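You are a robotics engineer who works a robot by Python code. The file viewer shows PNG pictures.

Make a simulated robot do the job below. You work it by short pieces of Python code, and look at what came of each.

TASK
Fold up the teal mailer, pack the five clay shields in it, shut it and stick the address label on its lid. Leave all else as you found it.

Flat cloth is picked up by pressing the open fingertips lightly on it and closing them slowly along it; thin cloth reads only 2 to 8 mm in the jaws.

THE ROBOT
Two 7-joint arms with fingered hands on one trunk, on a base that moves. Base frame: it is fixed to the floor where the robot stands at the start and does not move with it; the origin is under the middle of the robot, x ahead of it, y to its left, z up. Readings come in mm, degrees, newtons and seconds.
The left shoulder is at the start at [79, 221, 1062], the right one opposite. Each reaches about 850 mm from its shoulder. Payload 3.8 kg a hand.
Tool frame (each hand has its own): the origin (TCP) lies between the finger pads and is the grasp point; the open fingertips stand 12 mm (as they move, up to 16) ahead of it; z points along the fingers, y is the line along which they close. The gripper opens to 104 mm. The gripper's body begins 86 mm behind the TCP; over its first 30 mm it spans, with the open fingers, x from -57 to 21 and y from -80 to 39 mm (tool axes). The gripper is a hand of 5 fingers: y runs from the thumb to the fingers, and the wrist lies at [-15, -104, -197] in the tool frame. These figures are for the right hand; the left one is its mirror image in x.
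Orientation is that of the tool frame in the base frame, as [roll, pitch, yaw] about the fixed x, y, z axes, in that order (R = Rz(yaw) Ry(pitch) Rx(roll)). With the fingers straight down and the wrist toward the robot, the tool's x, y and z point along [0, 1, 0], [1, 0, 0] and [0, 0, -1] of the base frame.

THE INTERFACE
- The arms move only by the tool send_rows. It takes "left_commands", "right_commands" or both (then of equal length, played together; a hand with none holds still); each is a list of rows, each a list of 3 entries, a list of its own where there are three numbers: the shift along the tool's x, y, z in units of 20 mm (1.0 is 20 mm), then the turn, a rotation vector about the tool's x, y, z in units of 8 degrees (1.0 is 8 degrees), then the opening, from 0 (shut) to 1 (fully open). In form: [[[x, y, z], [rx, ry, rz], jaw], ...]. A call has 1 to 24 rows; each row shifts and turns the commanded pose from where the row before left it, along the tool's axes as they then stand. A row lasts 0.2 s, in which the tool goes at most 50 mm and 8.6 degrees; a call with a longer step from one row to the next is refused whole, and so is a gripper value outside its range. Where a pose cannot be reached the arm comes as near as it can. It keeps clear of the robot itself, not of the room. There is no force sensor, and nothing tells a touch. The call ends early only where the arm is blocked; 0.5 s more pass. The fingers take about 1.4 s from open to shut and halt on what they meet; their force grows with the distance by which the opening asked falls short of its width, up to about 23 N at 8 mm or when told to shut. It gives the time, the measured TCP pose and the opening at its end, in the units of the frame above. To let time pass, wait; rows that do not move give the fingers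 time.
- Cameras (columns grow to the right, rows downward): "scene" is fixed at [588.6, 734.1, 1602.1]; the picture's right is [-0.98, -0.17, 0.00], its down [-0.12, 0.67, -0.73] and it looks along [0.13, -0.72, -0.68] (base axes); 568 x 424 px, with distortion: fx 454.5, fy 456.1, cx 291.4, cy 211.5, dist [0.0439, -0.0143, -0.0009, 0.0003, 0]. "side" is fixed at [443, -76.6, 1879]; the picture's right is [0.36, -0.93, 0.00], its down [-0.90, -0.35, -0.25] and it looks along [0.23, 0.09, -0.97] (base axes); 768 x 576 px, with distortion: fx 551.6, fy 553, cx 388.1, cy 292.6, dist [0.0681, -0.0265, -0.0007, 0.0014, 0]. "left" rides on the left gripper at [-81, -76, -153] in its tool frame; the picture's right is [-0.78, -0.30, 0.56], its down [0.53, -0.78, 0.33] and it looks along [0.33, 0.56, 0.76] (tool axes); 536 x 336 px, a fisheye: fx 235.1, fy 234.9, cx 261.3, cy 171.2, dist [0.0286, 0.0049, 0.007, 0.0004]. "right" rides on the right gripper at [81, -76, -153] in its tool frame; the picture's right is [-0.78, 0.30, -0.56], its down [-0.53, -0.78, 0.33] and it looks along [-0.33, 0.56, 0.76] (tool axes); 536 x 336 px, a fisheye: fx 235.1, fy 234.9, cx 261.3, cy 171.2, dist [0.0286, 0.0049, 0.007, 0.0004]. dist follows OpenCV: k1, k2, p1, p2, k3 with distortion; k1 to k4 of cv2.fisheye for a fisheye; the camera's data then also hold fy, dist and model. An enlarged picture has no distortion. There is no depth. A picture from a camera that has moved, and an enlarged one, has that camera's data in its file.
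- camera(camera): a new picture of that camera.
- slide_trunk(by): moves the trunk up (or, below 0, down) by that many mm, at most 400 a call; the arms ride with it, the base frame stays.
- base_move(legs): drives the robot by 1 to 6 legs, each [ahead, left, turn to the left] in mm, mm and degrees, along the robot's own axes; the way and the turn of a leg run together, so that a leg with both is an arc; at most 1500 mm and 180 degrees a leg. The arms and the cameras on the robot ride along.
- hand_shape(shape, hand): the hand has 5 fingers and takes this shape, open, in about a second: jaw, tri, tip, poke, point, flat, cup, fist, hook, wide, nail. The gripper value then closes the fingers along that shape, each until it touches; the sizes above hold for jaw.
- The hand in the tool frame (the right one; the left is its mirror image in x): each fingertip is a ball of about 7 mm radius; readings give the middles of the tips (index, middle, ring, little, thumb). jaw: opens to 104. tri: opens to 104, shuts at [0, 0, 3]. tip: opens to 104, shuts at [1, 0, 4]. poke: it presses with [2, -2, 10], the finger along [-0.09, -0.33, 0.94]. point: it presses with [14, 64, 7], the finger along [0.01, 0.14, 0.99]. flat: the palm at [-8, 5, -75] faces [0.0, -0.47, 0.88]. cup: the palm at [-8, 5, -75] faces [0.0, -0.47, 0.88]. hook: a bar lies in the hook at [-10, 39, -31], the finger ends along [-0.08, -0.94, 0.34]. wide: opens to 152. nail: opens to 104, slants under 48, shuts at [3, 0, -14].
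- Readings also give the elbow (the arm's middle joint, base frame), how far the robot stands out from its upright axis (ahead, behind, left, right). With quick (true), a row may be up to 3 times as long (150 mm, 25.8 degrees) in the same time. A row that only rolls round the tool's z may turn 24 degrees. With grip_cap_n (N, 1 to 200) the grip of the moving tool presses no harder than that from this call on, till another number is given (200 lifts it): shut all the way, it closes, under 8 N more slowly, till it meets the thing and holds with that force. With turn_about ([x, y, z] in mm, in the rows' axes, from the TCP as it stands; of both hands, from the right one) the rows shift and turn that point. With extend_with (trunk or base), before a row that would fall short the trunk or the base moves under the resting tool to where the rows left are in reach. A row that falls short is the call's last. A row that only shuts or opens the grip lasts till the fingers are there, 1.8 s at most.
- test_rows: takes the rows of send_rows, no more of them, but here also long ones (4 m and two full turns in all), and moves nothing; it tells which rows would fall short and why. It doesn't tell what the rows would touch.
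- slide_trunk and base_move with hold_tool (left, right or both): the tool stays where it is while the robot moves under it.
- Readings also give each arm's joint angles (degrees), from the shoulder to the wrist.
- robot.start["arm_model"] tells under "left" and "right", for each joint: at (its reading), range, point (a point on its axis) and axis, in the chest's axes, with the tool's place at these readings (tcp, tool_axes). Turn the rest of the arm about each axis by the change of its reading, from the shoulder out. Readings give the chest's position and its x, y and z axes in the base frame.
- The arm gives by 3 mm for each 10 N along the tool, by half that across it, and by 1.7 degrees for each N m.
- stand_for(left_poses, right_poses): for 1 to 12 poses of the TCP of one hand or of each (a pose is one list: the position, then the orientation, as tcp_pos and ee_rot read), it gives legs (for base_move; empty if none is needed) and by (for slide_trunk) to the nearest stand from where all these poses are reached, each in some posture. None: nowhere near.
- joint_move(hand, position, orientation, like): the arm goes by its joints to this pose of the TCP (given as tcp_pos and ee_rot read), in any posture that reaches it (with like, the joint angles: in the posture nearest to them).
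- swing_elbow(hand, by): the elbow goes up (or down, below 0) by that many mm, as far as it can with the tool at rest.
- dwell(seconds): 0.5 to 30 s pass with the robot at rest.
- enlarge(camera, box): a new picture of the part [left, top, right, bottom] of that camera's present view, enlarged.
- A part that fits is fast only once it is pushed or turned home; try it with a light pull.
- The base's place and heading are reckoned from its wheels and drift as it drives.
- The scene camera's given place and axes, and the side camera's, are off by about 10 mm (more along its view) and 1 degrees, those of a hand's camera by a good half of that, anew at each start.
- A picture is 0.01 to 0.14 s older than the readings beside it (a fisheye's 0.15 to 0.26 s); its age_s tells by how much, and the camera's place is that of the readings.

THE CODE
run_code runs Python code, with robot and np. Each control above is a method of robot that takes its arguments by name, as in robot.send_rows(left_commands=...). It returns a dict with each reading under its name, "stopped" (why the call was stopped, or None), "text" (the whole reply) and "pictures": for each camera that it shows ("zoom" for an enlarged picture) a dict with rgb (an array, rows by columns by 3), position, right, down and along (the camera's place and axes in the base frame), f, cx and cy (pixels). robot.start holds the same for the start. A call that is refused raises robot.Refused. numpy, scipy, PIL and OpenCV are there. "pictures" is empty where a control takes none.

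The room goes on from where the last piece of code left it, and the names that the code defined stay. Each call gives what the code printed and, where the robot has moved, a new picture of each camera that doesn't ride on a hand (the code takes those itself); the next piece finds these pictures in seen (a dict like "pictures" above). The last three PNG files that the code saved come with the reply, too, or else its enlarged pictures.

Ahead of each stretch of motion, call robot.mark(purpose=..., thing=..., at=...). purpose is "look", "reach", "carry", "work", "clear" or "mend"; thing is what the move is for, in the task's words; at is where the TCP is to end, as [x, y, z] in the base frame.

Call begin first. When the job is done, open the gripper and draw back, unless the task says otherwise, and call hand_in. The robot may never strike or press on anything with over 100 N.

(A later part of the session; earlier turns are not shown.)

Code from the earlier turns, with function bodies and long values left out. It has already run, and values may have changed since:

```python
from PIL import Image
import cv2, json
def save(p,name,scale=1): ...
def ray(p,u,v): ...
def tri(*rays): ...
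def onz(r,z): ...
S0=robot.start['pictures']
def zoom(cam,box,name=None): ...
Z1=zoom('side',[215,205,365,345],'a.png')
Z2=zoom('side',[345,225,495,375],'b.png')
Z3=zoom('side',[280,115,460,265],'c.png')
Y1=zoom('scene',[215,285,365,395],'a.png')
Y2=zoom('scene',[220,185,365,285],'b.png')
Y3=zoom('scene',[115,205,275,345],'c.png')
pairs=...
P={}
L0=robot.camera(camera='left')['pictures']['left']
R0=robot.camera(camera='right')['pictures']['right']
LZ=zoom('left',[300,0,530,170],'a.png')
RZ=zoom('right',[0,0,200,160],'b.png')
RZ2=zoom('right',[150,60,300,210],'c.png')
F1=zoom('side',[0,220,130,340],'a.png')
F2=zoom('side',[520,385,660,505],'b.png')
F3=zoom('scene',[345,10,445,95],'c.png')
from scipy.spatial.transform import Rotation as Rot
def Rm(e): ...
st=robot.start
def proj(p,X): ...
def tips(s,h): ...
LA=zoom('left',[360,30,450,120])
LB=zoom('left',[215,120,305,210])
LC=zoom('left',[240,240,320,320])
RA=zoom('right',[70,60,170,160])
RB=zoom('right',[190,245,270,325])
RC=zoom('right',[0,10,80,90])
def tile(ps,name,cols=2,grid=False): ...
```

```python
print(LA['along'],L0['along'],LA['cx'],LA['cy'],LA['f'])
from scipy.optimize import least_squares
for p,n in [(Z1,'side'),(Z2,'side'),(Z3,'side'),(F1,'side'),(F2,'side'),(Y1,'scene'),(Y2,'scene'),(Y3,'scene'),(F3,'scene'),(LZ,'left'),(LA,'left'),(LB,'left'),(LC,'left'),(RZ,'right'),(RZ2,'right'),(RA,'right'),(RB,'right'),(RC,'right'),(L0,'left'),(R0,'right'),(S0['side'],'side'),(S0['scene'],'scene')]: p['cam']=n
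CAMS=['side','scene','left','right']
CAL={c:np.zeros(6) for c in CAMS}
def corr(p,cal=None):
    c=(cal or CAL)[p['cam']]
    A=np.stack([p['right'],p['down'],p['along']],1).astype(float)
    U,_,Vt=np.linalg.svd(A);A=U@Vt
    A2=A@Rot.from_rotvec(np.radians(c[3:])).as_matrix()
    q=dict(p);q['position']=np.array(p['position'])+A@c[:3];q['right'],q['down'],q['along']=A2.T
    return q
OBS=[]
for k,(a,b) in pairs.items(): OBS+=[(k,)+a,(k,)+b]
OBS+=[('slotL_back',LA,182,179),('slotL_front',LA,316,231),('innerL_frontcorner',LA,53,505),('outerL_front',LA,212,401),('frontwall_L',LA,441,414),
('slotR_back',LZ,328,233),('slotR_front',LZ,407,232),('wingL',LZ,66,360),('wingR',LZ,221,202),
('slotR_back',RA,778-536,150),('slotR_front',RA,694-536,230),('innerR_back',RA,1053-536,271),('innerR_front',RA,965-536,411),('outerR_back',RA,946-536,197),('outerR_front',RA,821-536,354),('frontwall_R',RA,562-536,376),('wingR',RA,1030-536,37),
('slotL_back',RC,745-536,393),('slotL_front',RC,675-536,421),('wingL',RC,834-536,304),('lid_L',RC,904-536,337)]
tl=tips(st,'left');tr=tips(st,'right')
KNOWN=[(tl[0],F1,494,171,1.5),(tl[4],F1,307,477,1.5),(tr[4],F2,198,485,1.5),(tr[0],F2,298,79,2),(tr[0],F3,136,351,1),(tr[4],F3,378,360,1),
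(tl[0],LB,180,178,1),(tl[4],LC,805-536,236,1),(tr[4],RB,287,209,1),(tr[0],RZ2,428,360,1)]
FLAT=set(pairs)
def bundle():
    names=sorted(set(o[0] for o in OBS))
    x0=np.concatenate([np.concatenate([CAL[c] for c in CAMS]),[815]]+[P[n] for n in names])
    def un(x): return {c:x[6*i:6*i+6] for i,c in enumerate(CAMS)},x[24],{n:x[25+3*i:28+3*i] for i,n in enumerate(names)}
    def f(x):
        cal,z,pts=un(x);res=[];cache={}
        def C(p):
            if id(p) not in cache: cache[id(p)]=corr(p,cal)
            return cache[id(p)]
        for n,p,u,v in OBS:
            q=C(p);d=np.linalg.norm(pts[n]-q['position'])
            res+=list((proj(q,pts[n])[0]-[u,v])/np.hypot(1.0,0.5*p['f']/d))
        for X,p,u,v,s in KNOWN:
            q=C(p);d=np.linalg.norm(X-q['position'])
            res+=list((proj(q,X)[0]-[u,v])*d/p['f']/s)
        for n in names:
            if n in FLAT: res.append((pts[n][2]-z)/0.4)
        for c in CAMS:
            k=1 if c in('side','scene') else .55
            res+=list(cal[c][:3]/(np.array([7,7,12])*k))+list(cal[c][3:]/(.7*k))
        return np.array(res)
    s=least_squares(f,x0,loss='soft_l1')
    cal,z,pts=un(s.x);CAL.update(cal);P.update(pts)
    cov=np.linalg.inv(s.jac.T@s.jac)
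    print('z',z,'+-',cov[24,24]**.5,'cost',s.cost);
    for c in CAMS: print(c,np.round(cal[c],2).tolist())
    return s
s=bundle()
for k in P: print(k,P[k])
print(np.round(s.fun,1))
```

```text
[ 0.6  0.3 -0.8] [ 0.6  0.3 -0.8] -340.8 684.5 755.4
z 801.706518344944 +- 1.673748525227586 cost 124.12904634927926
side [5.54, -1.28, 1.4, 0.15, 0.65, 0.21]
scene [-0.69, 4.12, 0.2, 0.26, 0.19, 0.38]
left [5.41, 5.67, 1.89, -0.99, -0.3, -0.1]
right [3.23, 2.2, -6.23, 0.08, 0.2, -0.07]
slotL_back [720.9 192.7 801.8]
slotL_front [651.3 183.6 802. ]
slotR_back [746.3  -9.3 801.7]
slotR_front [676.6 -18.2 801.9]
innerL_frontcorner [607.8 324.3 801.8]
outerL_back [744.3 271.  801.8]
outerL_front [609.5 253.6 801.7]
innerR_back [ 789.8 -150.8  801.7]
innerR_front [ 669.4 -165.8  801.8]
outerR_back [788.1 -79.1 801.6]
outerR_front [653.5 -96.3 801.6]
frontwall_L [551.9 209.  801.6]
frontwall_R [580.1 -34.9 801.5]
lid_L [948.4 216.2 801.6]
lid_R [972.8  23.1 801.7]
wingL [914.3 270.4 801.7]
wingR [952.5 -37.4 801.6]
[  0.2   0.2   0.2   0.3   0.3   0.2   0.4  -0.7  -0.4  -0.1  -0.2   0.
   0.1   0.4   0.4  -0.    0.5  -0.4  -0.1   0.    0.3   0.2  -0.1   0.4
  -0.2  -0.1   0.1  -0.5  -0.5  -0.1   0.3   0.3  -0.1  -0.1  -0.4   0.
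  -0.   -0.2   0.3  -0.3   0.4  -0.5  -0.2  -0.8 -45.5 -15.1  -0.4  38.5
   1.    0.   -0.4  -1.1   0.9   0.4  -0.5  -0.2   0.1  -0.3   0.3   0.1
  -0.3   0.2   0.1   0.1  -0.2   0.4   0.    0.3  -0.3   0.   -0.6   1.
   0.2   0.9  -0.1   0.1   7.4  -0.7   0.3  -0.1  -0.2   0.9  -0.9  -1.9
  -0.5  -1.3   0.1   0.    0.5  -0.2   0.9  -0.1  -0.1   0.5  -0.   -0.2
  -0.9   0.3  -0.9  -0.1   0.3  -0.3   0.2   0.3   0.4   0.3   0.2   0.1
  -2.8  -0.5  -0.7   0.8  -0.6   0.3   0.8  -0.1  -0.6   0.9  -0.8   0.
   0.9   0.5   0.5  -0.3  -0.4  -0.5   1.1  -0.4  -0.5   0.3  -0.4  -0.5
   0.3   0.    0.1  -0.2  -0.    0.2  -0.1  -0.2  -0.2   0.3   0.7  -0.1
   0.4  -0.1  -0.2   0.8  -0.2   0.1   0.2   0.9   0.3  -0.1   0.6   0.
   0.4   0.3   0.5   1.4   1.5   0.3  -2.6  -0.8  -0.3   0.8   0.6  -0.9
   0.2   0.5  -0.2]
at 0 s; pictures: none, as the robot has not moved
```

```python
OBS=[o for o in OBS if not(o[0]=='frontwall_L' and o[1] is LA)]
s=bundle()
for k in P: print(k,P[k])
ZT=801.7
# box frame: u along the blank toward the lid, v to the left
ctr=(P['slotL_back']+P['slotL_front']+P['slotR_back']+P['slotR_front'])/4
vv=(P['slotL_back']+P['slotL_front']-P['slotR_back']-P['slotR_front']+P['outerL_back']+P['outerL_front']-P['outerR_back']-P['outerR_front']);vv[2]=0;vv/=np.linalg.norm(vv)
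uu=np.array([vv[1],-vv[0],0]);print(ctr,uu,np.degrees(np.arctan2(uu[1],uu[0])))
for k in P: print(k,np.round([(P[k]-ctr)@uu,(P[k]-ctr)@vv],1))
def ortho(ps,c,u,v,ur,vr,z,sc=2,grid=20):
    U=np.arange(ur[1],ur[0],-1/sc);V=np.arange(vr[1],vr[0],-1/sc)
    UU,VV=np.meshgrid(U,V,indexing='ij')
    X=c[None]+UU.reshape(-1,1)*u+VV.reshape(-1,1)*v;X[:,2]=z
    out=np.zeros(UU.shape+(3,),np.uint8)
    for p in ps:
        px=proj(corr(p),X).reshape(UU.shape+(2,)).astype(np.float32)
        im=cv2.remap(p['rgb'],px[...,0],px[...,1],cv2.INTER_LINEAR)
        m=(px[...,0]>0)&(px[...,1]>0)&(px[...,0]<p['rgb'].shape[1]-1)&(px[...,1]<p['rgb'].shape[0]-1)
        out[m]=im[m]
    out=np.ascontiguousarray(out)
    if grid:
        for g in range(int(np.ceil(ur[0]/grid))*grid,int(ur[1]),grid):
            y=int(round((ur[1]-g)*sc));cv2.line(out,(0,y),(8,y),(255,255,0),1);cv2.putText(out,str(g),(10,y+4),0,.35,(255,255,0),1)
            for h in range(int(np.ceil(vr[0]/grid))*grid,int(vr[1]),grid):
                x=int(round((vr[1]-h)*sc));cv2.circle(out,(x,y),1,(255,255,0),-1)
        for h in range(int(np.ceil(vr[0]/grid))*grid,int(vr[1]),grid):
            x=int(round((vr[1]-h)*sc));cv2.putText(out,str(h),(x-10,12),0,.35,(255,255,0),1)
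    return out
Image.fromarray(ortho([S0['side'],Z3,Z1,Z2],ctr,uu,vv,(-180,400),(-340,300),ZT,sc=2)).save('a.png')
```

```text
z 801.812034001192 +- 1.718912002329997 cost 19.389570177266208
side [6.6, -0.54, 1.51, 0.19, 0.58, 0.22]
scene [-1.14, 3.35, -0.31, 0.21, 0.21, 0.36]
left [5.74, 7.27, 3.64, -0.67, -0.36, -0.08]
right [3.29, 2.11, -6.39, 0.07, 0.18, -0.06]
slotL_back [720.9 193.  801.9]
slotL_front [651.3 184.1 802. ]
slotR_back [746.3  -9.1 801.8]
slotR_front [676.6 -17.9 801.9]
innerL_frontcorner [607.8 324.7 802. ]
outerL_back [744.2 271.2 801.9]
outerL_front [609.6 254.2 801.7]
innerR_back [ 789.8 -150.5  801.8]
innerR_front [ 669.3 -165.6  801.9]
outerR_back [788.1 -78.9 801.7]
outerR_front [653.4 -96.1 801.7]
frontwall_L [553.5 176.2 801.8]
frontwall_R [580.  -34.7 801.6]
lid_L [948.4 216.4 801.7]
lid_R [972.8  23.4 801.8]
wingL [914.4 270.7 801.8]
wingR [952.4 -37.3 801.8]
[698.8  87.5 801.9] [1.  0.1 0. ] 7.139703880075798
slotL_back [ 35.  101.9]
slotL_front [-35.1 101.7]
slotR_back [  35.1 -101.8]
slotR_front [ -35.1 -101.8]
innerL_frontcorner [-60.8 246.6]
outerL_back [ 67.9 176.6]
outerL_front [-67.8 176.4]
innerR_back [  60.7 -247.5]
innerR_front [ -60.7 -247.5]
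outerR_back [  67.9 -176.3]
outerR_front [ -67.8 -176.6]
frontwall_L [-133.1  106. ]
frontwall_R [-133.1 -106.5]
lid_L [263.7  96.9]
lid_R [263.9 -97.7]
wingL [236.7 155. ]
wingR [ 236.1 -155.3]
at 0 s; pictures: a.png
```

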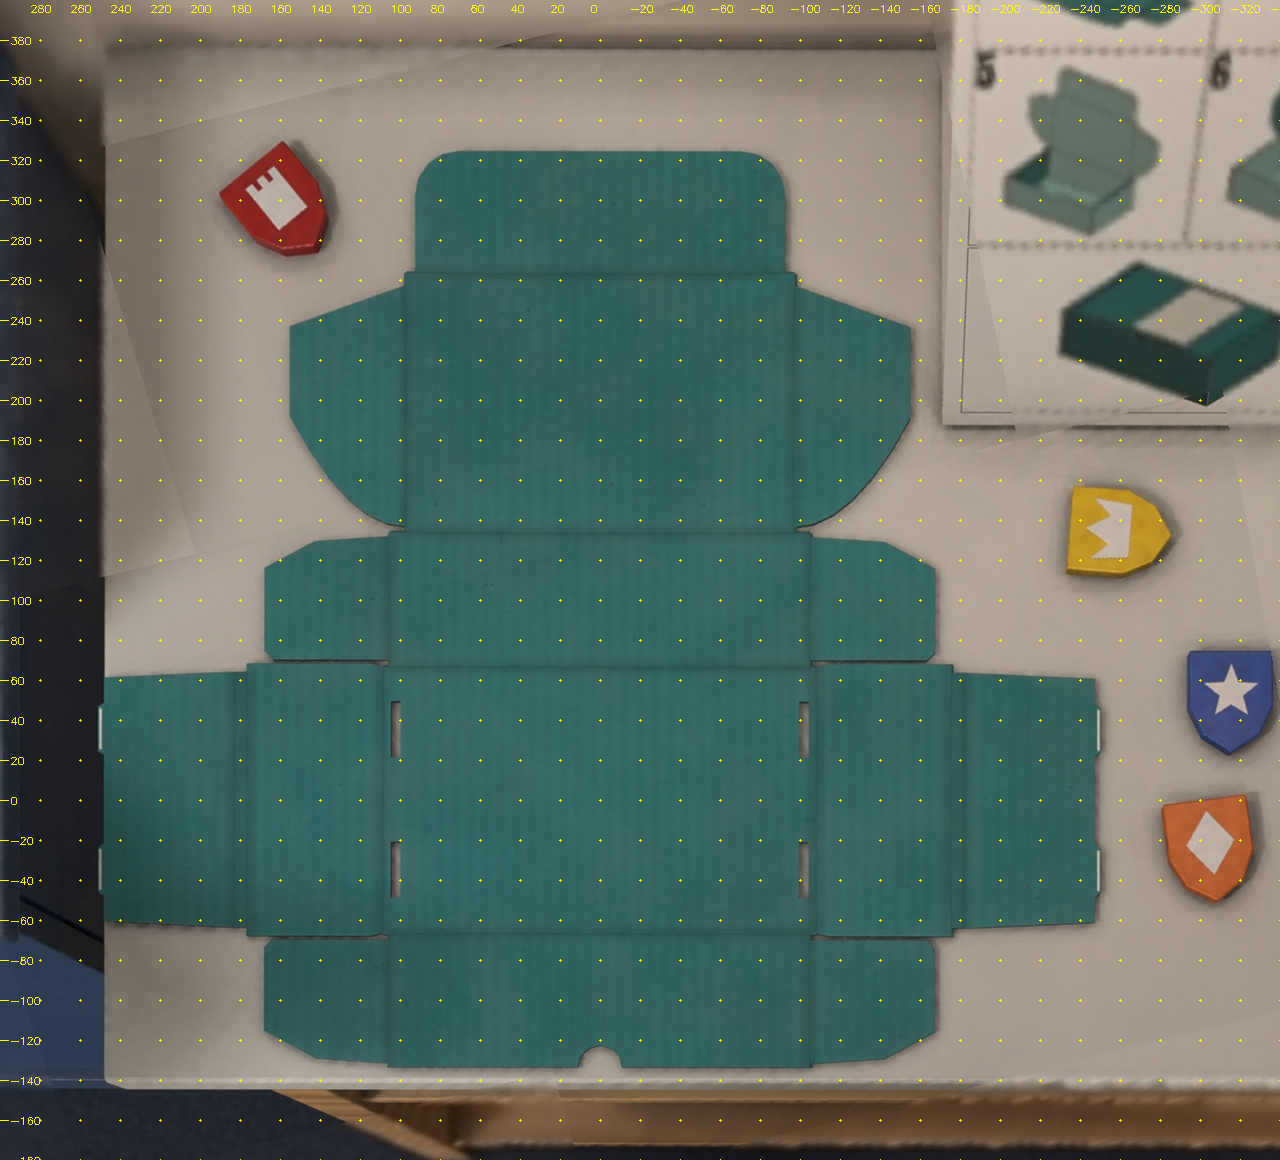

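```python
import time
ZT=801.8
C0=ctr.copy();C0[2]=800.0;U0=uu.copy();V0=vv.copy();W0=np.array([0,0,1.])
TB=np.stack([U0,V0,W0],1)
def toT(X): return (np.array(X)-C0)@TB
def frT(x): return C0+np.array(x,float)@TB.T
def cray(p,u,v): return ray(corr(p),u,v)
def T3(*obs):
    X,e=tri(*[cray(*o) for o in obs]);return toT(X),e
def TZ(p,u,v,h): return toT(onz(cray(p,u,v),800+h))
sd=S0['side'];sc=S0['scene']
print('oven top front right',T3((sd,93,181),(sc,279,353),(L0,456/2,71/2)))
print('oven top back right',T3((sd,203,46),(sc,69,347),(L0,383/2,6/2)))
print('oven bottom front right',T3((sd,191,240),(L0,620/2,247/2)))
print('cabinet top front right',T3((sd,200,280),(L0,706/2,296/2)))
print('card top left',T3((sd,491,76),(sc,138,126)))
print('card top right',T3((sd,747,127),(sc,183,45),(R0,712/2,101/2)))
print('card bottom left',T3((sd,454,217),(sc,221,217),(R0,332/2,100/2)))
print('card bottom right',T3((sd,657,263),(R0,582/2,258/2)))
print('table corners',TZ(sd,211,320,0),TZ(sd,286,96,0),TZ(sd,638,427,0),TZ(sd,657,263,0))
print('base front', [TZ(sd,285,487,h-800) for h in (200,300,400)],[frT(TZ(sd,285,487,h-800)) for h in (200,300,400)])
print('desk leg',T3((sd,293,361),(L0,816/2,436/2)))
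D1=zoom('side',[520,295,660,415]);D1['cam']='side';D2=zoom('scene',[260,100,360,180]);D2['cam']='scene'
for n,a,b,c in [('label far left',(319,142),(213,195),(356,302)),('label far right',(516,189),(217,119),None),('label near left',(271,434),(426,201),(309,455)),('label near right',(473,483),(422,124),(415,503))]:
    o=[(D1,)+a,(D2,)+b]+([(RZ2,)+c] if c else [])
    print(n,T3(*o))
print('disp',T3((D1,277,66),(D2,161,222),(RZ2,338,260)),T3((D1,575,136),(D2,170,102)),T3((D1,176,355),(D2,360,333),(RZ2,247,427)),T3((D1,249,362),(D2,382,214),(RZ2,302,412)))
print('shelf',T3((sd,690,0),(sc,112,22)))
```

```text
oven top front right (array([ -8.7, 356.1, 261.8]), [36.7, 12.9, 36.2])
oven top back right (array([297.8, 330.3, 225.3]), [0.9, 1.4, 1.3])
oven bottom front right (array([  4.9, 329. ,  18.7]), [0.2, 0.2])
cabinet top front right (array([-63.1, 300. , -18.6]), [0.5, 0.5])
card top left (array([ 337.3, -171.9,  266.1]), [1.3, 1.3])
card top right (array([ 333.3, -587.8,  266.4]), [3.3, 2.4, 2.2])
card bottom left (array([ 188.9, -173.3,    4.3]), [1.5, 1.2, 1.2])
card bottom right (array([ 191.7, -593.3,   -2.2]), [0.6, 0.6])
table corners [-138.9  245.9    0. ] [376.6 243.3   0. ] [-139.5 -597.2    0. ] [ 190.6 -593.     0. ]
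base front [array([-474.8,  100.5, -600. ]), array([-462.7,   86.3, -500. ]), array([-450.6,   72.2, -400. ])] [array([215.2, 128.3, 200. ]), array([229. , 115.7, 300. ]), array([242.8, 103.1, 400. ])]
desk leg (array([-105.7,  227.8, -852.3]), [1.5, 1.5])
label far left (array([   5.3, -433.4,   74.8]), [0.2, 0.1, 0.2])
label far right (array([   5.5, -509.6,   74.5]), [0.2, 0.2])
label near left (array([-108.9, -433.6,   73.6]), [0.1, 0.2, 0.3])
label near right (array([-108.6, -509. ,   74.7]), [0.3, 0.3, 0.4])
disp (array([  32.4, -414.3,   69.9]), [0.2, 0.2, 0.3]) (array([  32.5, -529.7,   72.3]), [0.6, 0.6]) (array([ -75.4, -412.6,    1.8]), [0.3, 1.5, 1.3]) (array([ -84.8, -421.7,   72.7]), [0.7, 0.3, 0.5])
shelf (array([ 439.8, -422.6,  385.8]), [4.1, 4.1])
at 0 s; pictures: 031_zoom.png, 032_zoom.png
```

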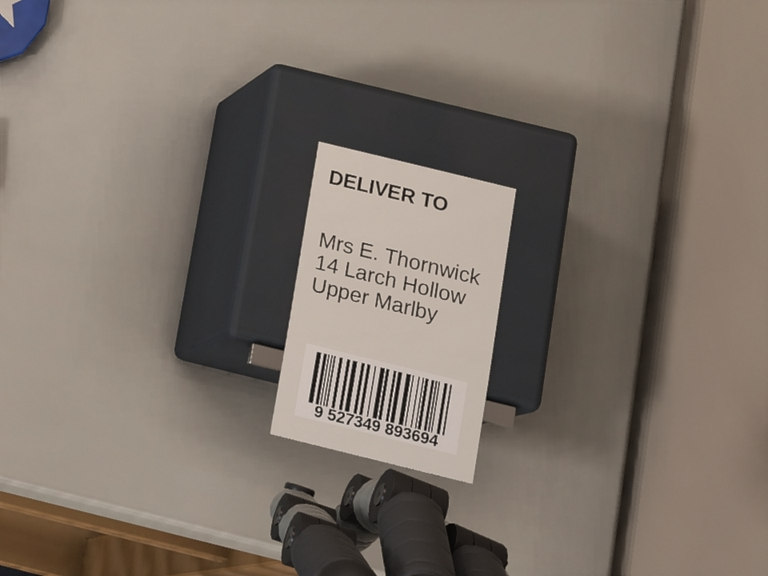

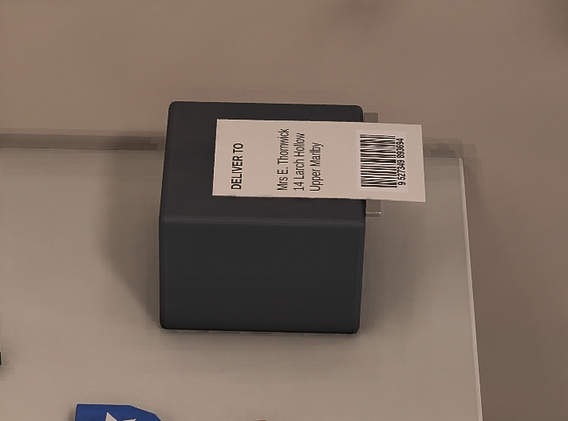

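```python
AM=robot.start['arm_model']
def fk_chest(h,q,full=False):
    m=AM[h];T=np.eye(4);pts=[];axs=[]
    for i in range(7):
        a=np.array(m['axis'][i]);a/=np.linalg.norm(a);p=np.array(m['point'][i])
        pts.append(T[:3,:3]@p+T[:3,3]);axs.append(T[:3,:3]@a)
        R=Rot.from_rotvec(a*np.radians(q[i]-m['at'][i])).as_matrix()
        S=np.eye(4);S[:3,:3]=R;S[:3,3]=p-R@p;T=T@S
    A=np.array(m['tool_axes']).T
    p=T[:3,:3]@np.array(m['tcp'])+T[:3,3];R=T[:3,:3]@A
    return (p,R,np.array(pts),np.array(axs)) if full else (p,R)
CH_R=np.array(st['chest axes']).T;CH_p=np.array(st['chest position'])
for h in AM:
    p,R=fk_chest(h,AM[h]['at']);print(CH_p+CH_R@p,Rot.from_matrix(CH_R@R).as_euler('xyz',degrees=True))
# chest in table frame for a stand (u,v, facing the table), dz
def chestT(u,v,dz=0,head=0):
    Rz=Rot.from_euler('z',head,degrees=True).as_matrix()
    return np.array([u,v,-800+dz])+Rz@(CH_p*np.array([1,0,1])),Rz@CH_R
def ik(h,p,R,ch,q0=None,w=0.02):
    cp,cR=ch;pt=cR.T@(np.array(p,float)-cp);Rt=cR.T@R
    rg=np.array(AM[h]['range']);mid=rg.mean(1);half=(rg[:,1]-rg[:,0])/2
    q=np.array(AM[h]['at'] if q0 is None else q0,float)
    for it in range(150):
        pp,RR,pts,axs=fk_chest(h,q,True)
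        e=np.r_[pt-pp,200*Rot.from_matrix(Rt@RR.T).as_rotvec()]
        J=np.r_[np.cross(axs,pp-pts).T,200*axs.T]
        Ji=J.T@np.linalg.inv(J@J.T+100*np.eye(6))
        x=(q-mid)/half
        dq=Ji@e+(np.eye(7)-np.linalg.pinv(J)@J)@(-0.15*x**5-0.01*x)
        m=np.abs(dq).max()
        if m>.2:dq*=.2/m
        q=np.clip(q+np.degrees(dq),rg[:,0]+1,rg[:,1]-1)
        if m<2e-3 and it>10:break
    pp,RR,pts,axs=fk_chest(h,q,True)
    err=np.linalg.norm(pt-pp),np.degrees(np.linalg.norm(Rot.from_matrix(Rt@RR.T).as_rotvec()))
    return q,err,cp+pts@cR.T
DOWN=np.array([[0,1,0],[1,0,0],[0,0,-1.]]).T
def ori(yaw=0,pitch=0,roll=0):
    # yaw: heading of thumb->fingers line from +u toward +v; pitch: finger tips raised forward; roll about that heading
    return Rot.from_euler('z',yaw,degrees=True).as_matrix()@Rot.from_euler('x',roll,degrees=True).as_matrix()@Rot.from_euler('y',-pitch,degrees=True).as_matrix()@DOWN
print(ori(0,30))
tests=[('left','drag0',(-18,0,12),ori(0)),('left','drag1',(-135,0,12),ori(0)),('left','rock',(-135,0,12),ori(0,22)),('left','side',(-117,30,12),ori(-90)),
('left','sidewall',(-130,180,20),ori(-80,20)),('right','lid0',(60,-225,0),ori(90)),('right','lid1',(-90,-190,60),ori(100)),('right','front',(-330,-20,-40),ori(10,15)),
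('left','red',(300,162,10),ori(35)),('left','red2',(300,162,10),ori(35,25)),('right','green',(150,-380,10),ori(0)),('right','label',(-95,-471,75),ori(0,80)),('right','labelput',(-120,-20,75),ori(0,80))]
for su in (-700,-600,-520,-460):
    print(su)
    for h,n,p,R in tests:
        q,e,pts=ik(h,p,R,chestT(su,0));print('  ',n,np.round(q),np.round(e,1),'elbow',np.round(pts[3]))
```

```text
[490.9 469.6 989.8] [-180.    0.   90.]
[ 527.7 -318.9 1077.9] [-180.   -0.   90.]
[[ 0.   0.9  0.5]
 [ 1.   0.   0. ]
 [ 0.   0.5 -0.9]]
-700
   drag0 [-65. 146.  66.  79.  66. -57.  77.] [179.4  18.2] elbow [-366.  362.  300.]
   drag1 [ 81.  24. -73. 102.  35. -88.  70.] [0. 0.] elbow [-363.  316.  160.]
   rock [ 48.  18. -54. 113. -11. -85.  56.] [0. 0.] elbow [-448.  287.   35.]
   side [ 76.  24. -55.  75.  87. -79. -50.] [0. 0.] elbow [-369.  318.  148.]
   sidewall [ 52.  41. -24.  84. 100. -80. -63.] [0. 0.] elbow [-460.  403.   98.]
   lid0 [-65. 146.  89.  14. 131. -85. -97.] [257.   26.5] elbow [-367. -360.  312.]
   lid1 [-65. 143.  67.  59. 143. -77. -88.] [0. 0.] elbow [-373. -374.  300.]
   front [-65. 146.  51. 143.  17. -90. 124.] [72.8 10.7] elbow [-367. -365.  293.]
   red [-65. 146.  59.  10.  91. -56.  67.] [566.4  48.1] elbow [-366.  363.  296.]
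   red2 [-65. 146.  56.  27.  53. -56. 101.] [542.1  44.2] elbow [-367.  364.  295.]
   green [-65. 146.  77.   3. 119. -46. -19.] [292.4  26.8] elbow [-366. -361.  305.]
   label [ 4. 43.  9. 89. 32. 32. 14.] [0. 0.] elbow [-628. -424.   51.]
   labelput [ -65.  146.   49.  112.  -39. -114.  122.] [199.2  20.2] elbow [-367. -366.  292.]
-600
   drag0 [-61. 146.  65. 101.  60. -63.  91.] [98.4 12.1] elbow [-269.  362.  316.]
   drag1 [ 89.  30. -86. 122.  40. -93.  89.] [0. 0.] elbow [-263.  343.  195.]
   rock [ 20.   7. -47. 130. -32. -86.  40.] [0. 0.] elbow [-469.  236.  -26.]
   side [ 69.  37. -56. 104.  86. -75. -35.] [0. 0.] elbow [-310.  379.  134.]
   sidewall [ 28.  50. -10. 109. 102. -75. -57.] [0. 0.] elbow [-447.  443.   85.]
   lid0 [-65. 146.  66.  41. 147. -75. -92.] [97.5  9.1] elbow [-266. -362.  300.]
   lid1 [-50. 126.  55.  93. 142. -65. -80.] [0. 0.] elbow [-340. -442.  331.]
   front [ -65.  146.   48.  143.   14. -114.  134.] [223.9  35.7] elbow [-267. -366.  292.]
   red [-65. 146.  60.  26.  84. -59.  71.] [415.7  36. ] elbow [-266.  363.  297.]
   red2 [-65. 146.  57.  44.  47. -61. 104.] [389.1  32.7] elbow [-267.  364.  296.]
   green [-65. 143.  51.  45. 118. -36.   2.] [14.1  1.1] elbow [-274. -377.  292.]
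   label [-18.  35.  26. 105.  23.  33.  22.] [0. 0.] elbow [-622. -400.   53.]
   labelput [ -65.  146.   51.  126.  -53. -114.  104.] [189.   19.9] elbow [-267. -365.  293.]
-520
   drag0 [ 86.  29. -81. 115.  38. -91.  82.] [0. 0.] elbow [-184.  337.  181.]
   drag1 [ 98.  29. -97. 135.  44. -98. 105.] [0. 0.] elbow [-173.  337.  232.]
   rock [  2.   5. -54. 140. -49. -83.  36.] [0. 0.] elbow [-486.  221.  -27.]
   side [ 63.  45. -56. 122.  83. -72. -25.] [0. 0.] elbow [-261.  411.  130.]
   sidewall [  4.  53.   8. 126. 103. -73. -55.] [0. 0.] elbow [-443.  457.   88.]
   lid0 [-63. 133.  57.  74. 145. -62. -85.] [0. 0.] elbow [-226. -418.  297.]
   lid1 [-37. 115.  44. 114. 137. -60. -74.] [0. 0.] elbow [-317. -477.  335.]
   front [-24.  35. -74. 143. -72. -76.  56.] [60.4  8.7] elbow [-593. -367.   59.]
   red [-65. 146.  61.  43.  78. -62.  79.] [284.8  25.7] elbow [-186.  363.  297.]
   red2 [-65. 146.  58.  60.  43. -68. 108.] [269.6  23.8] elbow [-187.  364.  296.]
   green [-47. 130.  35.  78. 101. -29.  24.] [0. 0.] elbow [-254. -435.  338.]
   label [  4.  -8.  59. 113. 120. -57. -94.] [0. 0.] elbow [-478. -206.  -28.]
   labelput [ -65.  146.   53.  135.  -82. -114.   67.] [252.1  48.5] elbow [-187. -365.  294.]
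-460
   drag0 [ 91.  31. -89. 126.  41. -95.  93.] [0. 0.] elbow [-121.  344.  205.]
   drag1 [ 107.   23. -104.  143.   50.  -99.  121.] [0. 0.] elbow [-100.  307.  270.]
   rock [-13.   6. -61. 143. -63. -78.  37.] [15.4  2.3] elbow [-500.  227.   -5.]
   side [ 59.  50. -56. 134.  79. -71. -18.] [0. 0.] elbow [-224.  430.  129.]
   sidewall [-14.  47.  23. 137. 102. -76. -56.] [0. 0.] elbow [-446.  442.   81.]
   lid0 [-53. 123.  49.  92. 142. -55. -81.] [0. 0.] elbow [-207. -452.  314.]
   lid1 [-23. 106.  32. 127. 131. -60. -68.] [0. 0.] elbow [-304. -498.  323.]
   front [ -31.   39.  -82.  143.   93.   76. -115.] [31.5  4.7] elbow [-553. -381.   87.]
   red [-65. 146.  61.  58.  73. -65.  86.] [188.4  17.9] elbow [-126.  363.  298.]
   red2 [-65. 146.  58.  73.  40. -74. 112.] [187.6  17.6] elbow [-127.  364.  296.]
   green [-34. 121.  25.  95.  87. -29.  37.] [0. 0.] elbow [-243. -465.  351.]
   label [ -1. -12.  66. 117. 124. -63. -92.] [0. 0.] elbow [-443. -187.  -22.]
   labelput [   9.   33.  -76.  129. -114.  -77.   90.] [0. 0.] elbow [-399. -358.    4.]
at 0 s; pictures: none, as the robot has not moved
```

```python
def _rod(a,t):
    K=np.array([[0,-a[2],a[1]],[a[2],0,-a[0]],[-a[1],a[0],0]]);return np.eye(3)+np.sin(t)*K+(1-np.cos(t))*K@K
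_M={h:(np.array(AM[h]['axis'])/np.linalg.norm(AM[h]['axis'],axis=1)[:,None],np.array(AM[h]['point']),np.array(AM[h]['at']),np.array(AM[h]['tcp']),Rot.from_matrix(np.array(AM[h]['tool_axes']).T).as_matrix()) for h in AM}
def fk_chest(h,q,full=False):
    A,Pn,at,tcp,TA=_M[h];R=np.eye(3);t=np.zeros(3);pts=[];axs=[]
    for i in range(7):
        pts.append(R@Pn[i]+t);axs.append(R@A[i])
        Ri=_rod(A[i],np.radians(q[i]-at[i]));t=t+R@(Pn[i]-Ri@Pn[i]);R=R@Ri
    return (R@tcp+t,R@TA,np.array(pts),np.array(axs)) if full else (R@tcp+t,R@TA)
def rv(R): return cv2.Rodrigues(np.ascontiguousarray(R))[0].ravel()
def ik1(h,p,R,ch,q0,ng=0.03,n=80):
    cp,cR=ch;pt=cR.T@(np.array(p,float)-cp);Rt=cR.T@R
    rg=np.array(AM[h]['range']);mid=rg.mean(1);half=(rg[:,1]-rg[:,0])/2
    q=np.array(q0,float)
    for it in range(n):
        pp,RR,pts,axs=fk_chest(h,q,True)
        e=np.r_[pt-pp,200*rv(Rt@RR.T)]
        J=np.r_[np.cross(axs,pp-pts).T,200*axs.T]
        x=(q-mid)/half
        Wi=np.diag(1/(1+30*x**12))
        Ji=Wi@J.T@np.linalg.inv(J@Wi@J.T+30*np.eye(6))
        dq=Ji@e
        if it<n-10:
            nv=np.linalg.svd(J)[2][-1];dq=dq+nv*np.clip(nv@(-x**5*8),-1,1)*ng
        m=np.abs(dq).max()
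        if m>.25:dq*=.25/m
        q=np.clip(q+np.degrees(dq),rg[:,0]+1,rg[:,1]-1)
    pp,RR,pts,axs=fk_chest(h,q,True)
    err=np.linalg.norm(pt-pp),np.degrees(np.linalg.norm(rv(Rt@RR.T)))
    return q,err,cp+pts@cR.T,np.minimum(q-rg[:,0],rg[:,1]-q).min()
def ik(h,p,R,ch,q0=None):
    if q0 is not None: return ik1(h,p,R,ch,q0)
    rs=[ik1(h,p,R,ch,q) for q in ([20,76,26,105,77,-87,9],[60,40,-40,100,50,-70,30],[30,30,-20,100,-20,-60,30])]
    return min(rs,key=lambda r:r[1][0]+3*r[1][1]-0.02*r[3])
for su in (-620,-540,-470):
    print(su)
    for h,n,p,R in tests:
        q,e,pts,mg=ik(h,p,R,chestT(su,0));print('  ',n,np.round(q),np.round(e,1),'elbow',np.round(pts[3]),round(mg))
```

```text
-620
   drag0 [ 88.  23. -79.  93.  41. -81.  69.] [0. 0.] elbow [-271.  308.  189.] 34
   drag1 [ 95.  30. -91. 119.  44. -88.  90.] [0. 0.] elbow [-277.  342.  222.] 25
   rock [ 21.   5. -45. 127. -31. -84.  38.] [0. 0.] elbow [-484.  225.  -25.] 17
   side [ 76.  38. -63.  98.  91. -71. -38.] [0. 0.] elbow [-317.  378.  157.] 44
   sidewall [ 35.  53. -17. 105. 105. -73. -58.] [0. 0.] elbow [-449.  448.  100.] 39
   lid0 [ 94.  14. -45.  11.  83. -91. -97.] [2.7 0.9] elbow [-253. -272.  232.] 9
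   lid1 [ 83.  52. -62.  88. 111. -86. -67.] [0. 0.] elbow [-348. -435.  204.] 29
   front [-14.  24. -57. 143. -47. -76.  41.] [53.1  7.2] elbow [-655. -318.   10.] 1
   red [ 90.  -3. -26.  17.  -6. -54.  54.] [95.3 12.4] elbow [-253.  192.  216.] 15
   red2 [ 92.  -8. -57.   6.  -9. -42.  79.] [71.9  7.2] elbow [-258.  157.  217.] 4
   green [ 86.  28. -42.  30.  53. -57.  -7.] [0. 0.] elbow [-279. -339.  203.] 28
   label [ -3.  19.  33. 102. -21.  32.  54.] [0. 0.] elbow [-598. -332.   -3.] 42
   labelput [ 23.  26. -60. 116. -96. -64.  96.] [0. 0.] elbow [-485. -327.   -5.] 28
-540
   drag0 [ 93.  29. -88. 111.  43. -86.  83.] [0. 0.] elbow [-196.  336.  210.] 29
   drag1 [ 104.   29. -100.  132.   47.  -92.  105.] [0. 0.] elbow [-192.  338.  255.] 12
   rock [  3.   2. -50. 138. -46. -81.  34.] [0. 0.] elbow [-497.  210.  -28.] 6
   side [ 69.  45. -61. 118.  86. -70. -27.] [0. 0.] elbow [-270.  411.  147.] 26
   sidewall [ 10.  58.   1. 122. 107. -68. -57.] [0. 0.] elbow [-443.  470.  109.] 22
   lid0 [ 79.  43. -58.  67. 103. -84. -73.] [0. 0.] elbow [-246. -402.  178.] 31
   lid1 [ 72.  64. -53. 109. 111. -82. -59.] [0. 0.] elbow [-325. -473.  198.] 33
   front [-22.  34. -71. 143. -67. -76.  53.] [64.4  9.2] elbow [-605. -360.   48.] 1
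   red [ 90.  -4. -31.  18.  -1. -62.  54.] [37.3  5.6] elbow [-173.  186.  218.] 16
   red2 [ 88.  -8. -50.  13. -15. -53.  78.] [8.8 1.5] elbow [-181.  157.  204.] 11
   green [ 70.  50. -45.  71.  57. -63.  12.] [0. 0.] elbow [-279. -431.  167.] 52
   label [-16.  13.  41. 111. -20.  37.  58.] [0. 0.] elbow [-583. -305.    9.] 33
   labelput [-18.   5. -39. 125.  37.  39. -63.] [0. 0.] elbow [-599. -228.    4.] 19
-470
   drag0 [ 99.  30. -95. 124.  45. -90.  96.] [0. 0.] elbow [-126.  343.  235.] 20
   drag1 [  -3.  -13.  -51.  142.  -47. -101.   17.] [0. 0.] elbow [-455.  133.  -10.] 2
   rock [-11.   5. -60. 143. -61. -78.  36.] [10.7  1.6] elbow [-501.  223.   -9.] 1
   side [ 64.  51. -60. 132.  81. -68. -19.] [0. 0.] elbow [-226.  432.  142.] 12
   sidewall [-13.  52.  21. 135. 104. -72. -56.] [0. 0.] elbow [-445.  457.   96.] 9
   lid0 [ 69.  56. -53.  89. 104. -80. -65.] [0. 0.] elbow [-231. -449.  171.] 35
   lid1 [ 53.  73. -35. 125. 112. -80. -55.] [0. 0.] elbow [-308. -495.  198.] 19
   front [-27.  38. -83. 143. -84. -78.  63.] [36.2  5.4] elbow [-550. -380.   74.] 1
   red [ 90.   7. -62.  35.  28. -75.  63.] [0. 0.] elbow [-103.  228.  205.] 30
   red2 [ 73.  10. -54.  59. -10. -77.  76.] [0. 0.] elbow [-132.  249.  129.] 33
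   green [ 59.  64. -41.  92.  59. -62.  21.] [0. 0.] elbow [-272. -475.  175.] 52
   label [-25.   6.  48. 116. -19.  45.  60.] [0. 0.] elbow [-558. -273.   27.] 28
   labelput [-29.  11. -44. 129.  29.  48. -61.] [0. 0.] elbow [-575. -256.   37.] 15
at 0 s; pictures: none, as the robot has not moved
```

```python
from scipy.interpolate import PchipInterpolator
from scipy.spatial.transform import Slerp
ODO=np.zeros(3)   # true = Rz(th)*(reading-pivot)+pivot+(dx,dy)
PIV=np.array([650.,80,0])
def odoR(o=None): return Rot.from_euler('z',(ODO if o is None else o)[2],degrees=True).as_matrix()
def b2w(X,o=None):
    o=ODO if o is None else o
    return (np.array(X,float)-PIV)@odoR(o).T+PIV+np.r_[o[:2],0]
def w2b(X): return (np.array(X,float)-PIV-np.r_[ODO[:2],0])@odoR()+PIV
LAST=dict(robot.start)
def meas(h,s=None):
    s=s or LAST
    return toT(b2w(s[h+'_tcp_pos'])),TB.T@odoR()@Rm(s[h+'_ee_rot'])
def tipsT(h,s=None):
    s=s or LAST;p,R=meas(h,s);return p+np.array(s[h+'_fingertips'])@R.T
def chT(s=None):
    s=s or LAST;return toT(b2w(s['chest position'])),TB.T@odoR()@np.array(s['chest axes']).T
CMD={};JAW={'left':1.,'right':1.}
def sync(*hs):
    for h in hs or ('left','right'): CMD[h]=meas(h)
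sync()
def ang(A,B): return np.degrees(np.linalg.norm(rv(A.T@B)))
def dense(h,keys,v=40,w=7.5,smooth=True,start=None):
    p0,R0=start[:2] if start else CMD[h]
    ps=[np.array(p0,float)];Rs=[R0];js=[start[2] if start else JAW[h]];ss=[0.]
    for k in keys:
        p=np.array(k[0],float);R=Rs[-1] if len(k)<2 or k[1] is None else k[1];j=js[-1] if len(k)<3 or k[2] is None else k[2]
        vv_=k[3] if len(k)>3 else v
        ss.append(ss[-1]+max(np.linalg.norm(p-ps[-1])/vv_,ang(R,Rs[-1])/w,abs(j-js[-1])/0.14,0.02));ps.append(p);Rs.append(R);js.append(j)
    ps=np.array(ps);fp=PchipInterpolator(ss,ps) if smooth and len(ss)>2 else (lambda s:np.stack([np.interp(s,ss,ps[:,i]) for i in range(3)],-1))
    sl=Slerp(ss,Rot.from_matrix(np.array(Rs)))
    return ss[-1],lambda s:(fp(s),sl(min(s,ss[-1])).as_matrix(),float(np.interp(s,ss,js)))
def sample(S,f,n):
    if n<4: t=np.arange(1,n+1)/n
    else:
        wv=np.ones(n);wv[0]=.6;wv[-1]=.45;t=np.cumsum(wv)/wv.sum()
    return [f(S*x) for x in t]
def torows(h,poses,start=None):
    p,R=start or CMD[h];rows=[]
    for q,Q,j in poses:
        rows.append([(R.T@(q-p)/20).tolist(),(np.degrees(rv(R.T@Q))/8).tolist(),float(np.clip(j,0,1))]);p,R=q,Q
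    return rows
def okrows(rows): return all(np.linalg.norm(r[0])<2.49 and np.linalg.norm(r[1])<1.07 for r in rows)
def plan(left=None,right=None,v=40,w=7.5,smooth=True):
    D={h:dense(h,k,v,w,smooth) for h,k in (('left',left),('right',right)) if k}
    S=max(d[0] for d in D.values());n=max(1,int(np.ceil(S+(0.9 if S>3 else 0))))
    while True:
        PS={h:sample(*D[h],n) for h in D}
        if all(okrows(torows(h,PS[h])) for h in D): return PS
        n+=1
def test(PS):
    for h in PS:
        ps=PS[h]
        if len(ps)>24: ps=[ps[i] for i in np.unique(np.round(np.linspace(0,len(ps)-1,24)).astype(int))]
        print(h,len(PS[h]),'rows:',robot.test_rows(**{h+'_commands':torows(h,ps)})['text'][:600])
def report(hs=('left','right')):
    for h in hs:
        p,R=meas(h);print(h,'tcp',p,'err',p-CMD[h][0],'rot err',np.degrees(rv(R@CMD[h][1].T)),'gap',LAST[h+'_finger_gap'],'q',np.round(LAST[h+'_joint angles']),'elbow',np.round(toT(b2w(LAST[h+'_elbow']))))
        print('   tips',np.round(tipsT(h),1).tolist())
def upd(r):
    LAST.update({k:v for k,v in r.items() if k!='pictures'})
    if r.get('stopped'): print('STOPPED:',r['stopped'])
    return r
def run(PS,quiet=False,**kw):
    n=len(next(iter(PS.values())));k=int(np.ceil(n/24));cuts=np.round(np.linspace(0,n,k+1)).astype(int)
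    for a,b in zip(cuts[:-1],cuts[1:]):
        r=upd(robot.send_rows(**{h+'_commands':torows(h,PS[h][a:b]) for h in PS},**kw))
        for h in PS: CMD[h]=PS[h][b-1][:2];JAW[h]=PS[h][b-1][2]
        if r.get('stopped'): print(r['text']);break
    if not quiet: report(tuple(PS))
    return r
def mark(purpose,thing,p): robot.mark(purpose=purpose,thing=thing,at=[round(float(x),1) for x in w2b(frT(p))])
print(CMD, chT(), toT([0,0,0]))
PS=plan(left=[((-150,250,160),ori(-7),0.8),((-130,-10,95),ori(-7),0.5)]);test(PS)
```

```text
{'left': (array([-159.1,  403.6,  188.3]), array([[ 0.1,  1. ,  0. ],
       [ 1. , -0.1,  0. ],
       [ 0. , -0. , -1. ]])), 'right': (array([-220.7, -384. ,  274.9]), array([[ 0.1,  1. ,  0. ],
       [ 1. , -0.1, -0. ],
       [ 0. ,  0. , -1. ]]))} (array([-663.9,   -3.3,  272.3]), array([[ 1. ,  0.1,  0.2],
       [-0.1,  1. , -0. ],
       [-0.2,  0. ,  1. ]])) [-704.2    0.  -800. ]
left 12 rows: every row is in reach
left fingertips at the last pose, as now bent (base frame): [[629.0, 55.0, 893.0], [630.0, 72.0, 892.0], [631.0, 89.0, 896.0], [628.0, 104.0, 915.0], [512.0, 61.0, 894.0]]
at 0 s; pictures: scene, side
```

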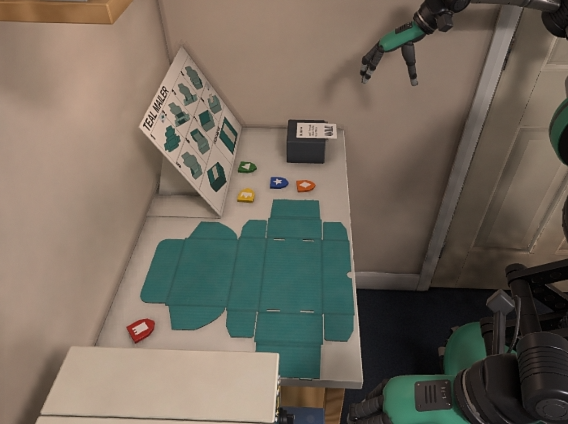

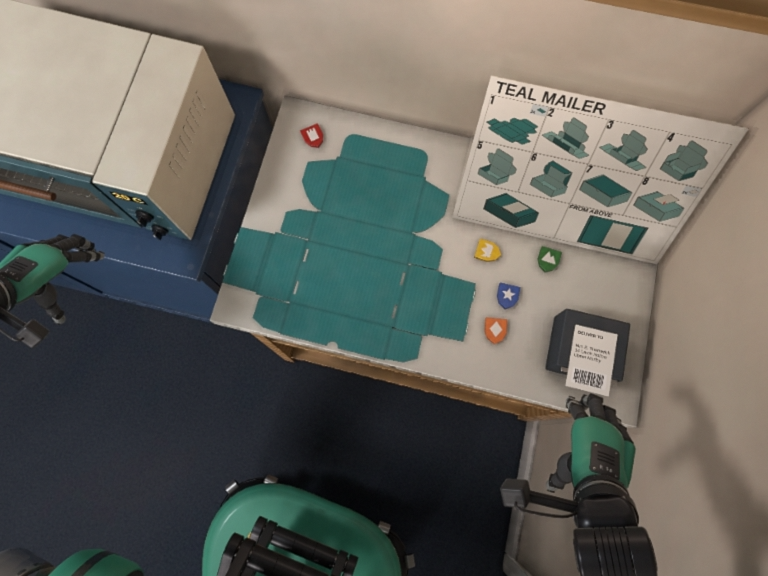

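```python
REF={'side':robot.camera(camera='side')['pictures']['side'],'scene':robot.camera(camera='scene')['pictures']['scene']}
for c in REF: REF[c]['cam']=c
def zoom(cam,box,name=None):
    z=robot.enlarge(camera=cam,box=[int(round(b)) for b in box])['pictures']['zoom'];z['cam']=cam
    if cam in('left','right'):
        z['raw']={k:np.array(z[k]) for k in('position','right','down','along')}
        z['position']=b2w(z['position'])
        for k in('right','down','along'): z[k]=odoR()@np.array(z[k])
    if name: save(z,name)
    return z
def cam(c,name=None,scale=2):
    z=robot.camera(camera=c)['pictures'][c];z['cam']=c
    if c in('left','right'):
        z['raw']={k:np.array(z[k]) for k in('position','right','down','along')}
        z['position']=b2w(z['position'])
        for k in('right','down','along'): z[k]=odoR()@np.array(z[k])
    if name: save(z,name,scale)
    return z
SH_side=zoom('side',[455,225,585,355]);SH_scene=zoom('scene',[225,150,325,215]);RED_side=zoom('side',[280,105,350,165]);RED_scene=zoom('scene',[110,305,175,355])
mark('reach','teal mailer',(-140,110,120))
PS=plan(left=[((-140,110,120),ori(-7),0.45)])
run(PS)
L1=cam('left','a.png')
```

```text
left tcp [-140.2  111.1  121.9] err [-0.2  1.1  1.9] rot err [ 0.2  0.1 -0. ] gap 46.5 q [-21. 135.  37. 119.  81. -49.  71.] elbow [-431.  384.  427.]
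   tips [[-112.6, 101.8, 117.4], [-107.9, 118.0, 119.2], [-106.4, 134.5, 121.4], [-102.1, 148.1, 133.4], [-168.3, 114.9, 118.6]]
at 2 s; pictures: scene, side, a.png
```

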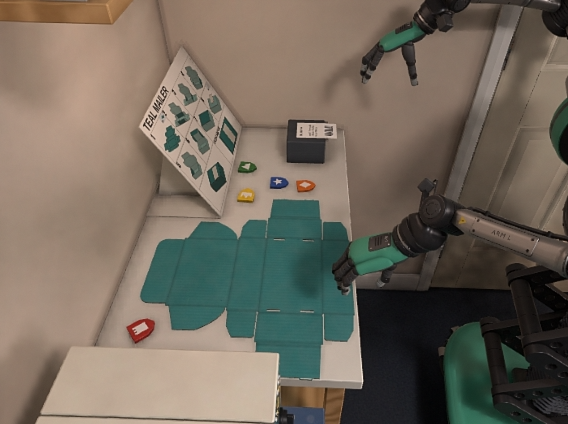

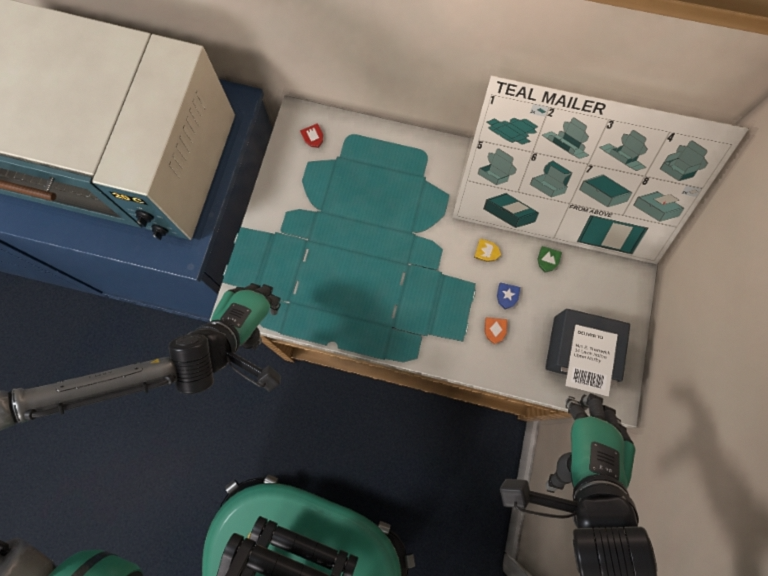

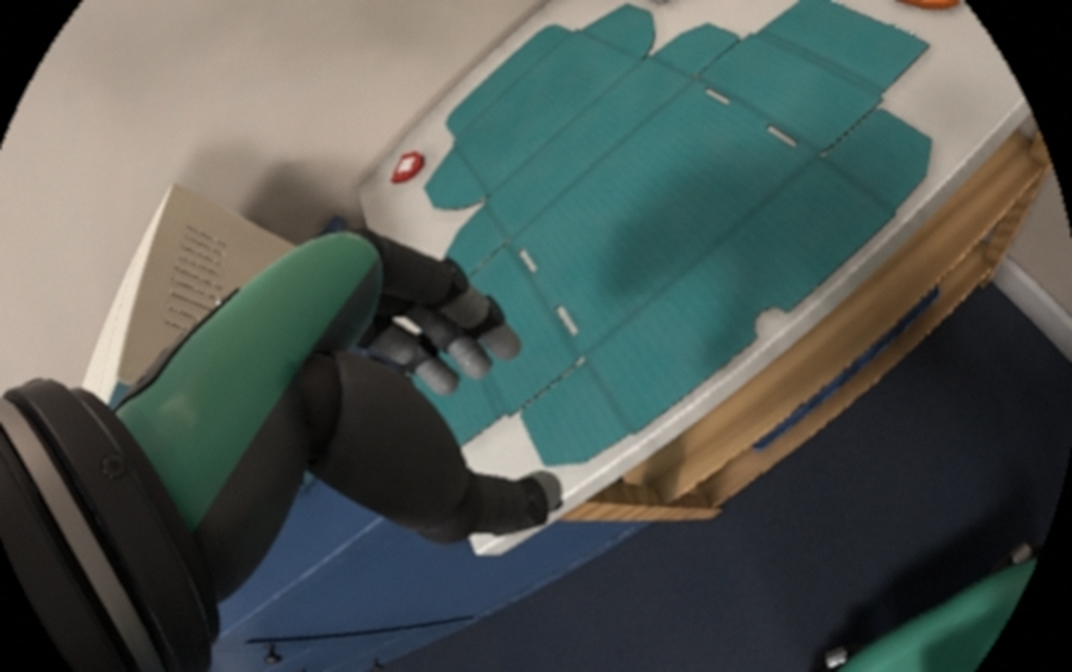

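```python
def patch(p,c,half=14,sc=4,z=None):
    g=np.arange(-half,half,1/sc);A,B=np.meshgrid(g,g,indexing='ij')
    X=np.array(c)[None]+np.stack([A.ravel(),B.ravel(),0*A.ravel()],1)
    px=proj(corr(p),X).reshape(A.shape+(2,)).astype(np.float32)
    ok=px[...,0].min()>0 and px[...,1].min()>0 and px[...,0].max()<p['rgb'].shape[1]-1 and px[...,1].max()<p['rgb'].shape[0]-1
    im=cv2.remap(p['rgb'],px[...,0],px[...,1],cv2.INTER_CUBIC).astype(np.float32)
    f=(im[...,1]-im[...,0])/(im.sum(2)+30)   # tealness
    return cv2.GaussianBlur(f,(0,0),2),ok
def match(p,name,search=8):
    X=P[name];ref=[(o[1],o[2],o[3]) for o in OBS if o[0]==name and o[1]['cam']=='side'][0]
    Xr=onz(cray(*ref),X[2])
    t,ok1=patch(ref[0],Xr,12 if 'slot' not in name else 18);s_,ok2=patch(p,X,(12 if 'slot' not in name else 18)+search)
    if not ok2: return None
    r=cv2.matchTemplate(s_,t,cv2.TM_CCOEFF_NORMED);i,j=np.unravel_index(r.argmax(),r.shape)
    d=np.array([i/4-search,j/4-search,0])
    return r.max(),d,proj(corr(p),X+d)[0]
def zoomat(c,X,half=45,full=None):
    full=full or cam(c);u,v=proj(corr(full),X)[0];H,W=full['rgb'].shape[:2]
    u=np.clip(u,half,W-half);v=np.clip(v,half,H-half)
    return zoom(c,[u-half,v-half,u+half,v+half])
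def automatch(c,names,search=8,thr=.85):
    full=cam(c);out=[];H,W=full['rgb'].shape[:2]
    for n in names:
        u,v=proj(corr(full),P[n])[0]
        if not(5<u<W-5 and 5<v<H-5): continue
        z=zoomat(c,P[n],45,full);m=match(z,n,search)
        if m is None: continue
        print(n,round(float(m[0]),2),m[1][:2])
        if m[0]>thr: out.append((n,z,m[2][0],m[2][1]))
    return out
new=automatch('left',list(pairs))
KL=zoom('left',[195,140,305,270]);KS=zoom('side',[215,265,305,345]);KC=zoom('scene',[315,245,385,305])
tl1=np.array(LAST['left_tcp_pos'])+np.array(LAST['left_fingertips'])@Rm(LAST['left_ee_rot']).T
def draw(p,X,r=7,col=(255,0,0),im=None):
    im=np.ascontiguousarray(p['rgb'].copy()) if im is None else im;q=corr(p)
    for x in np.atleast_2d(X):
        u,v=proj(q,x)[0];d=(x-q['position'])@q['along']
        if d>0 and abs(u)<5e3 and abs(v)<5e3: cv2.circle(im,(int(round(u)),int(round(v))),max(1,int(r*q['f']/d)),col,1,cv2.LINE_AA)
    return im
tile([draw(KL,tl1),draw(KC,tl1)],'a.png');Image.fromarray(draw(KS,tl1)).save('b.png')
```

```text
slotL_back 1.0 [-4.2 -4.2]
slotL_front 1.0 [-3.  -4.5]
slotR_back 0.99 [-2.8 -2.5]
slotR_front 0.99 [-1.8 -2.5]
innerL_frontcorner 0.38 [ 8. -8.]
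outerL_back 0.29 [-2.2 -3.8]
outerL_front 0.99 [-3.5 -5.8]
innerR_front 1.0 [-0.5 -2.2]
outerR_back 1.0 [-2.5 -1.8]
outerR_front 0.99 [-1.5 -2.5]
frontwall_L 0.99 [-2.2 -4.8]
frontwall_R 0.99 [-1.5 -2.2]
lid_L 1.0 [-8. -3.]
lid_R 1.0 [-6.5 -1. ]
wingL 1.0 [-8. -5.]
at 2 s; pictures: a.png, b.png
```

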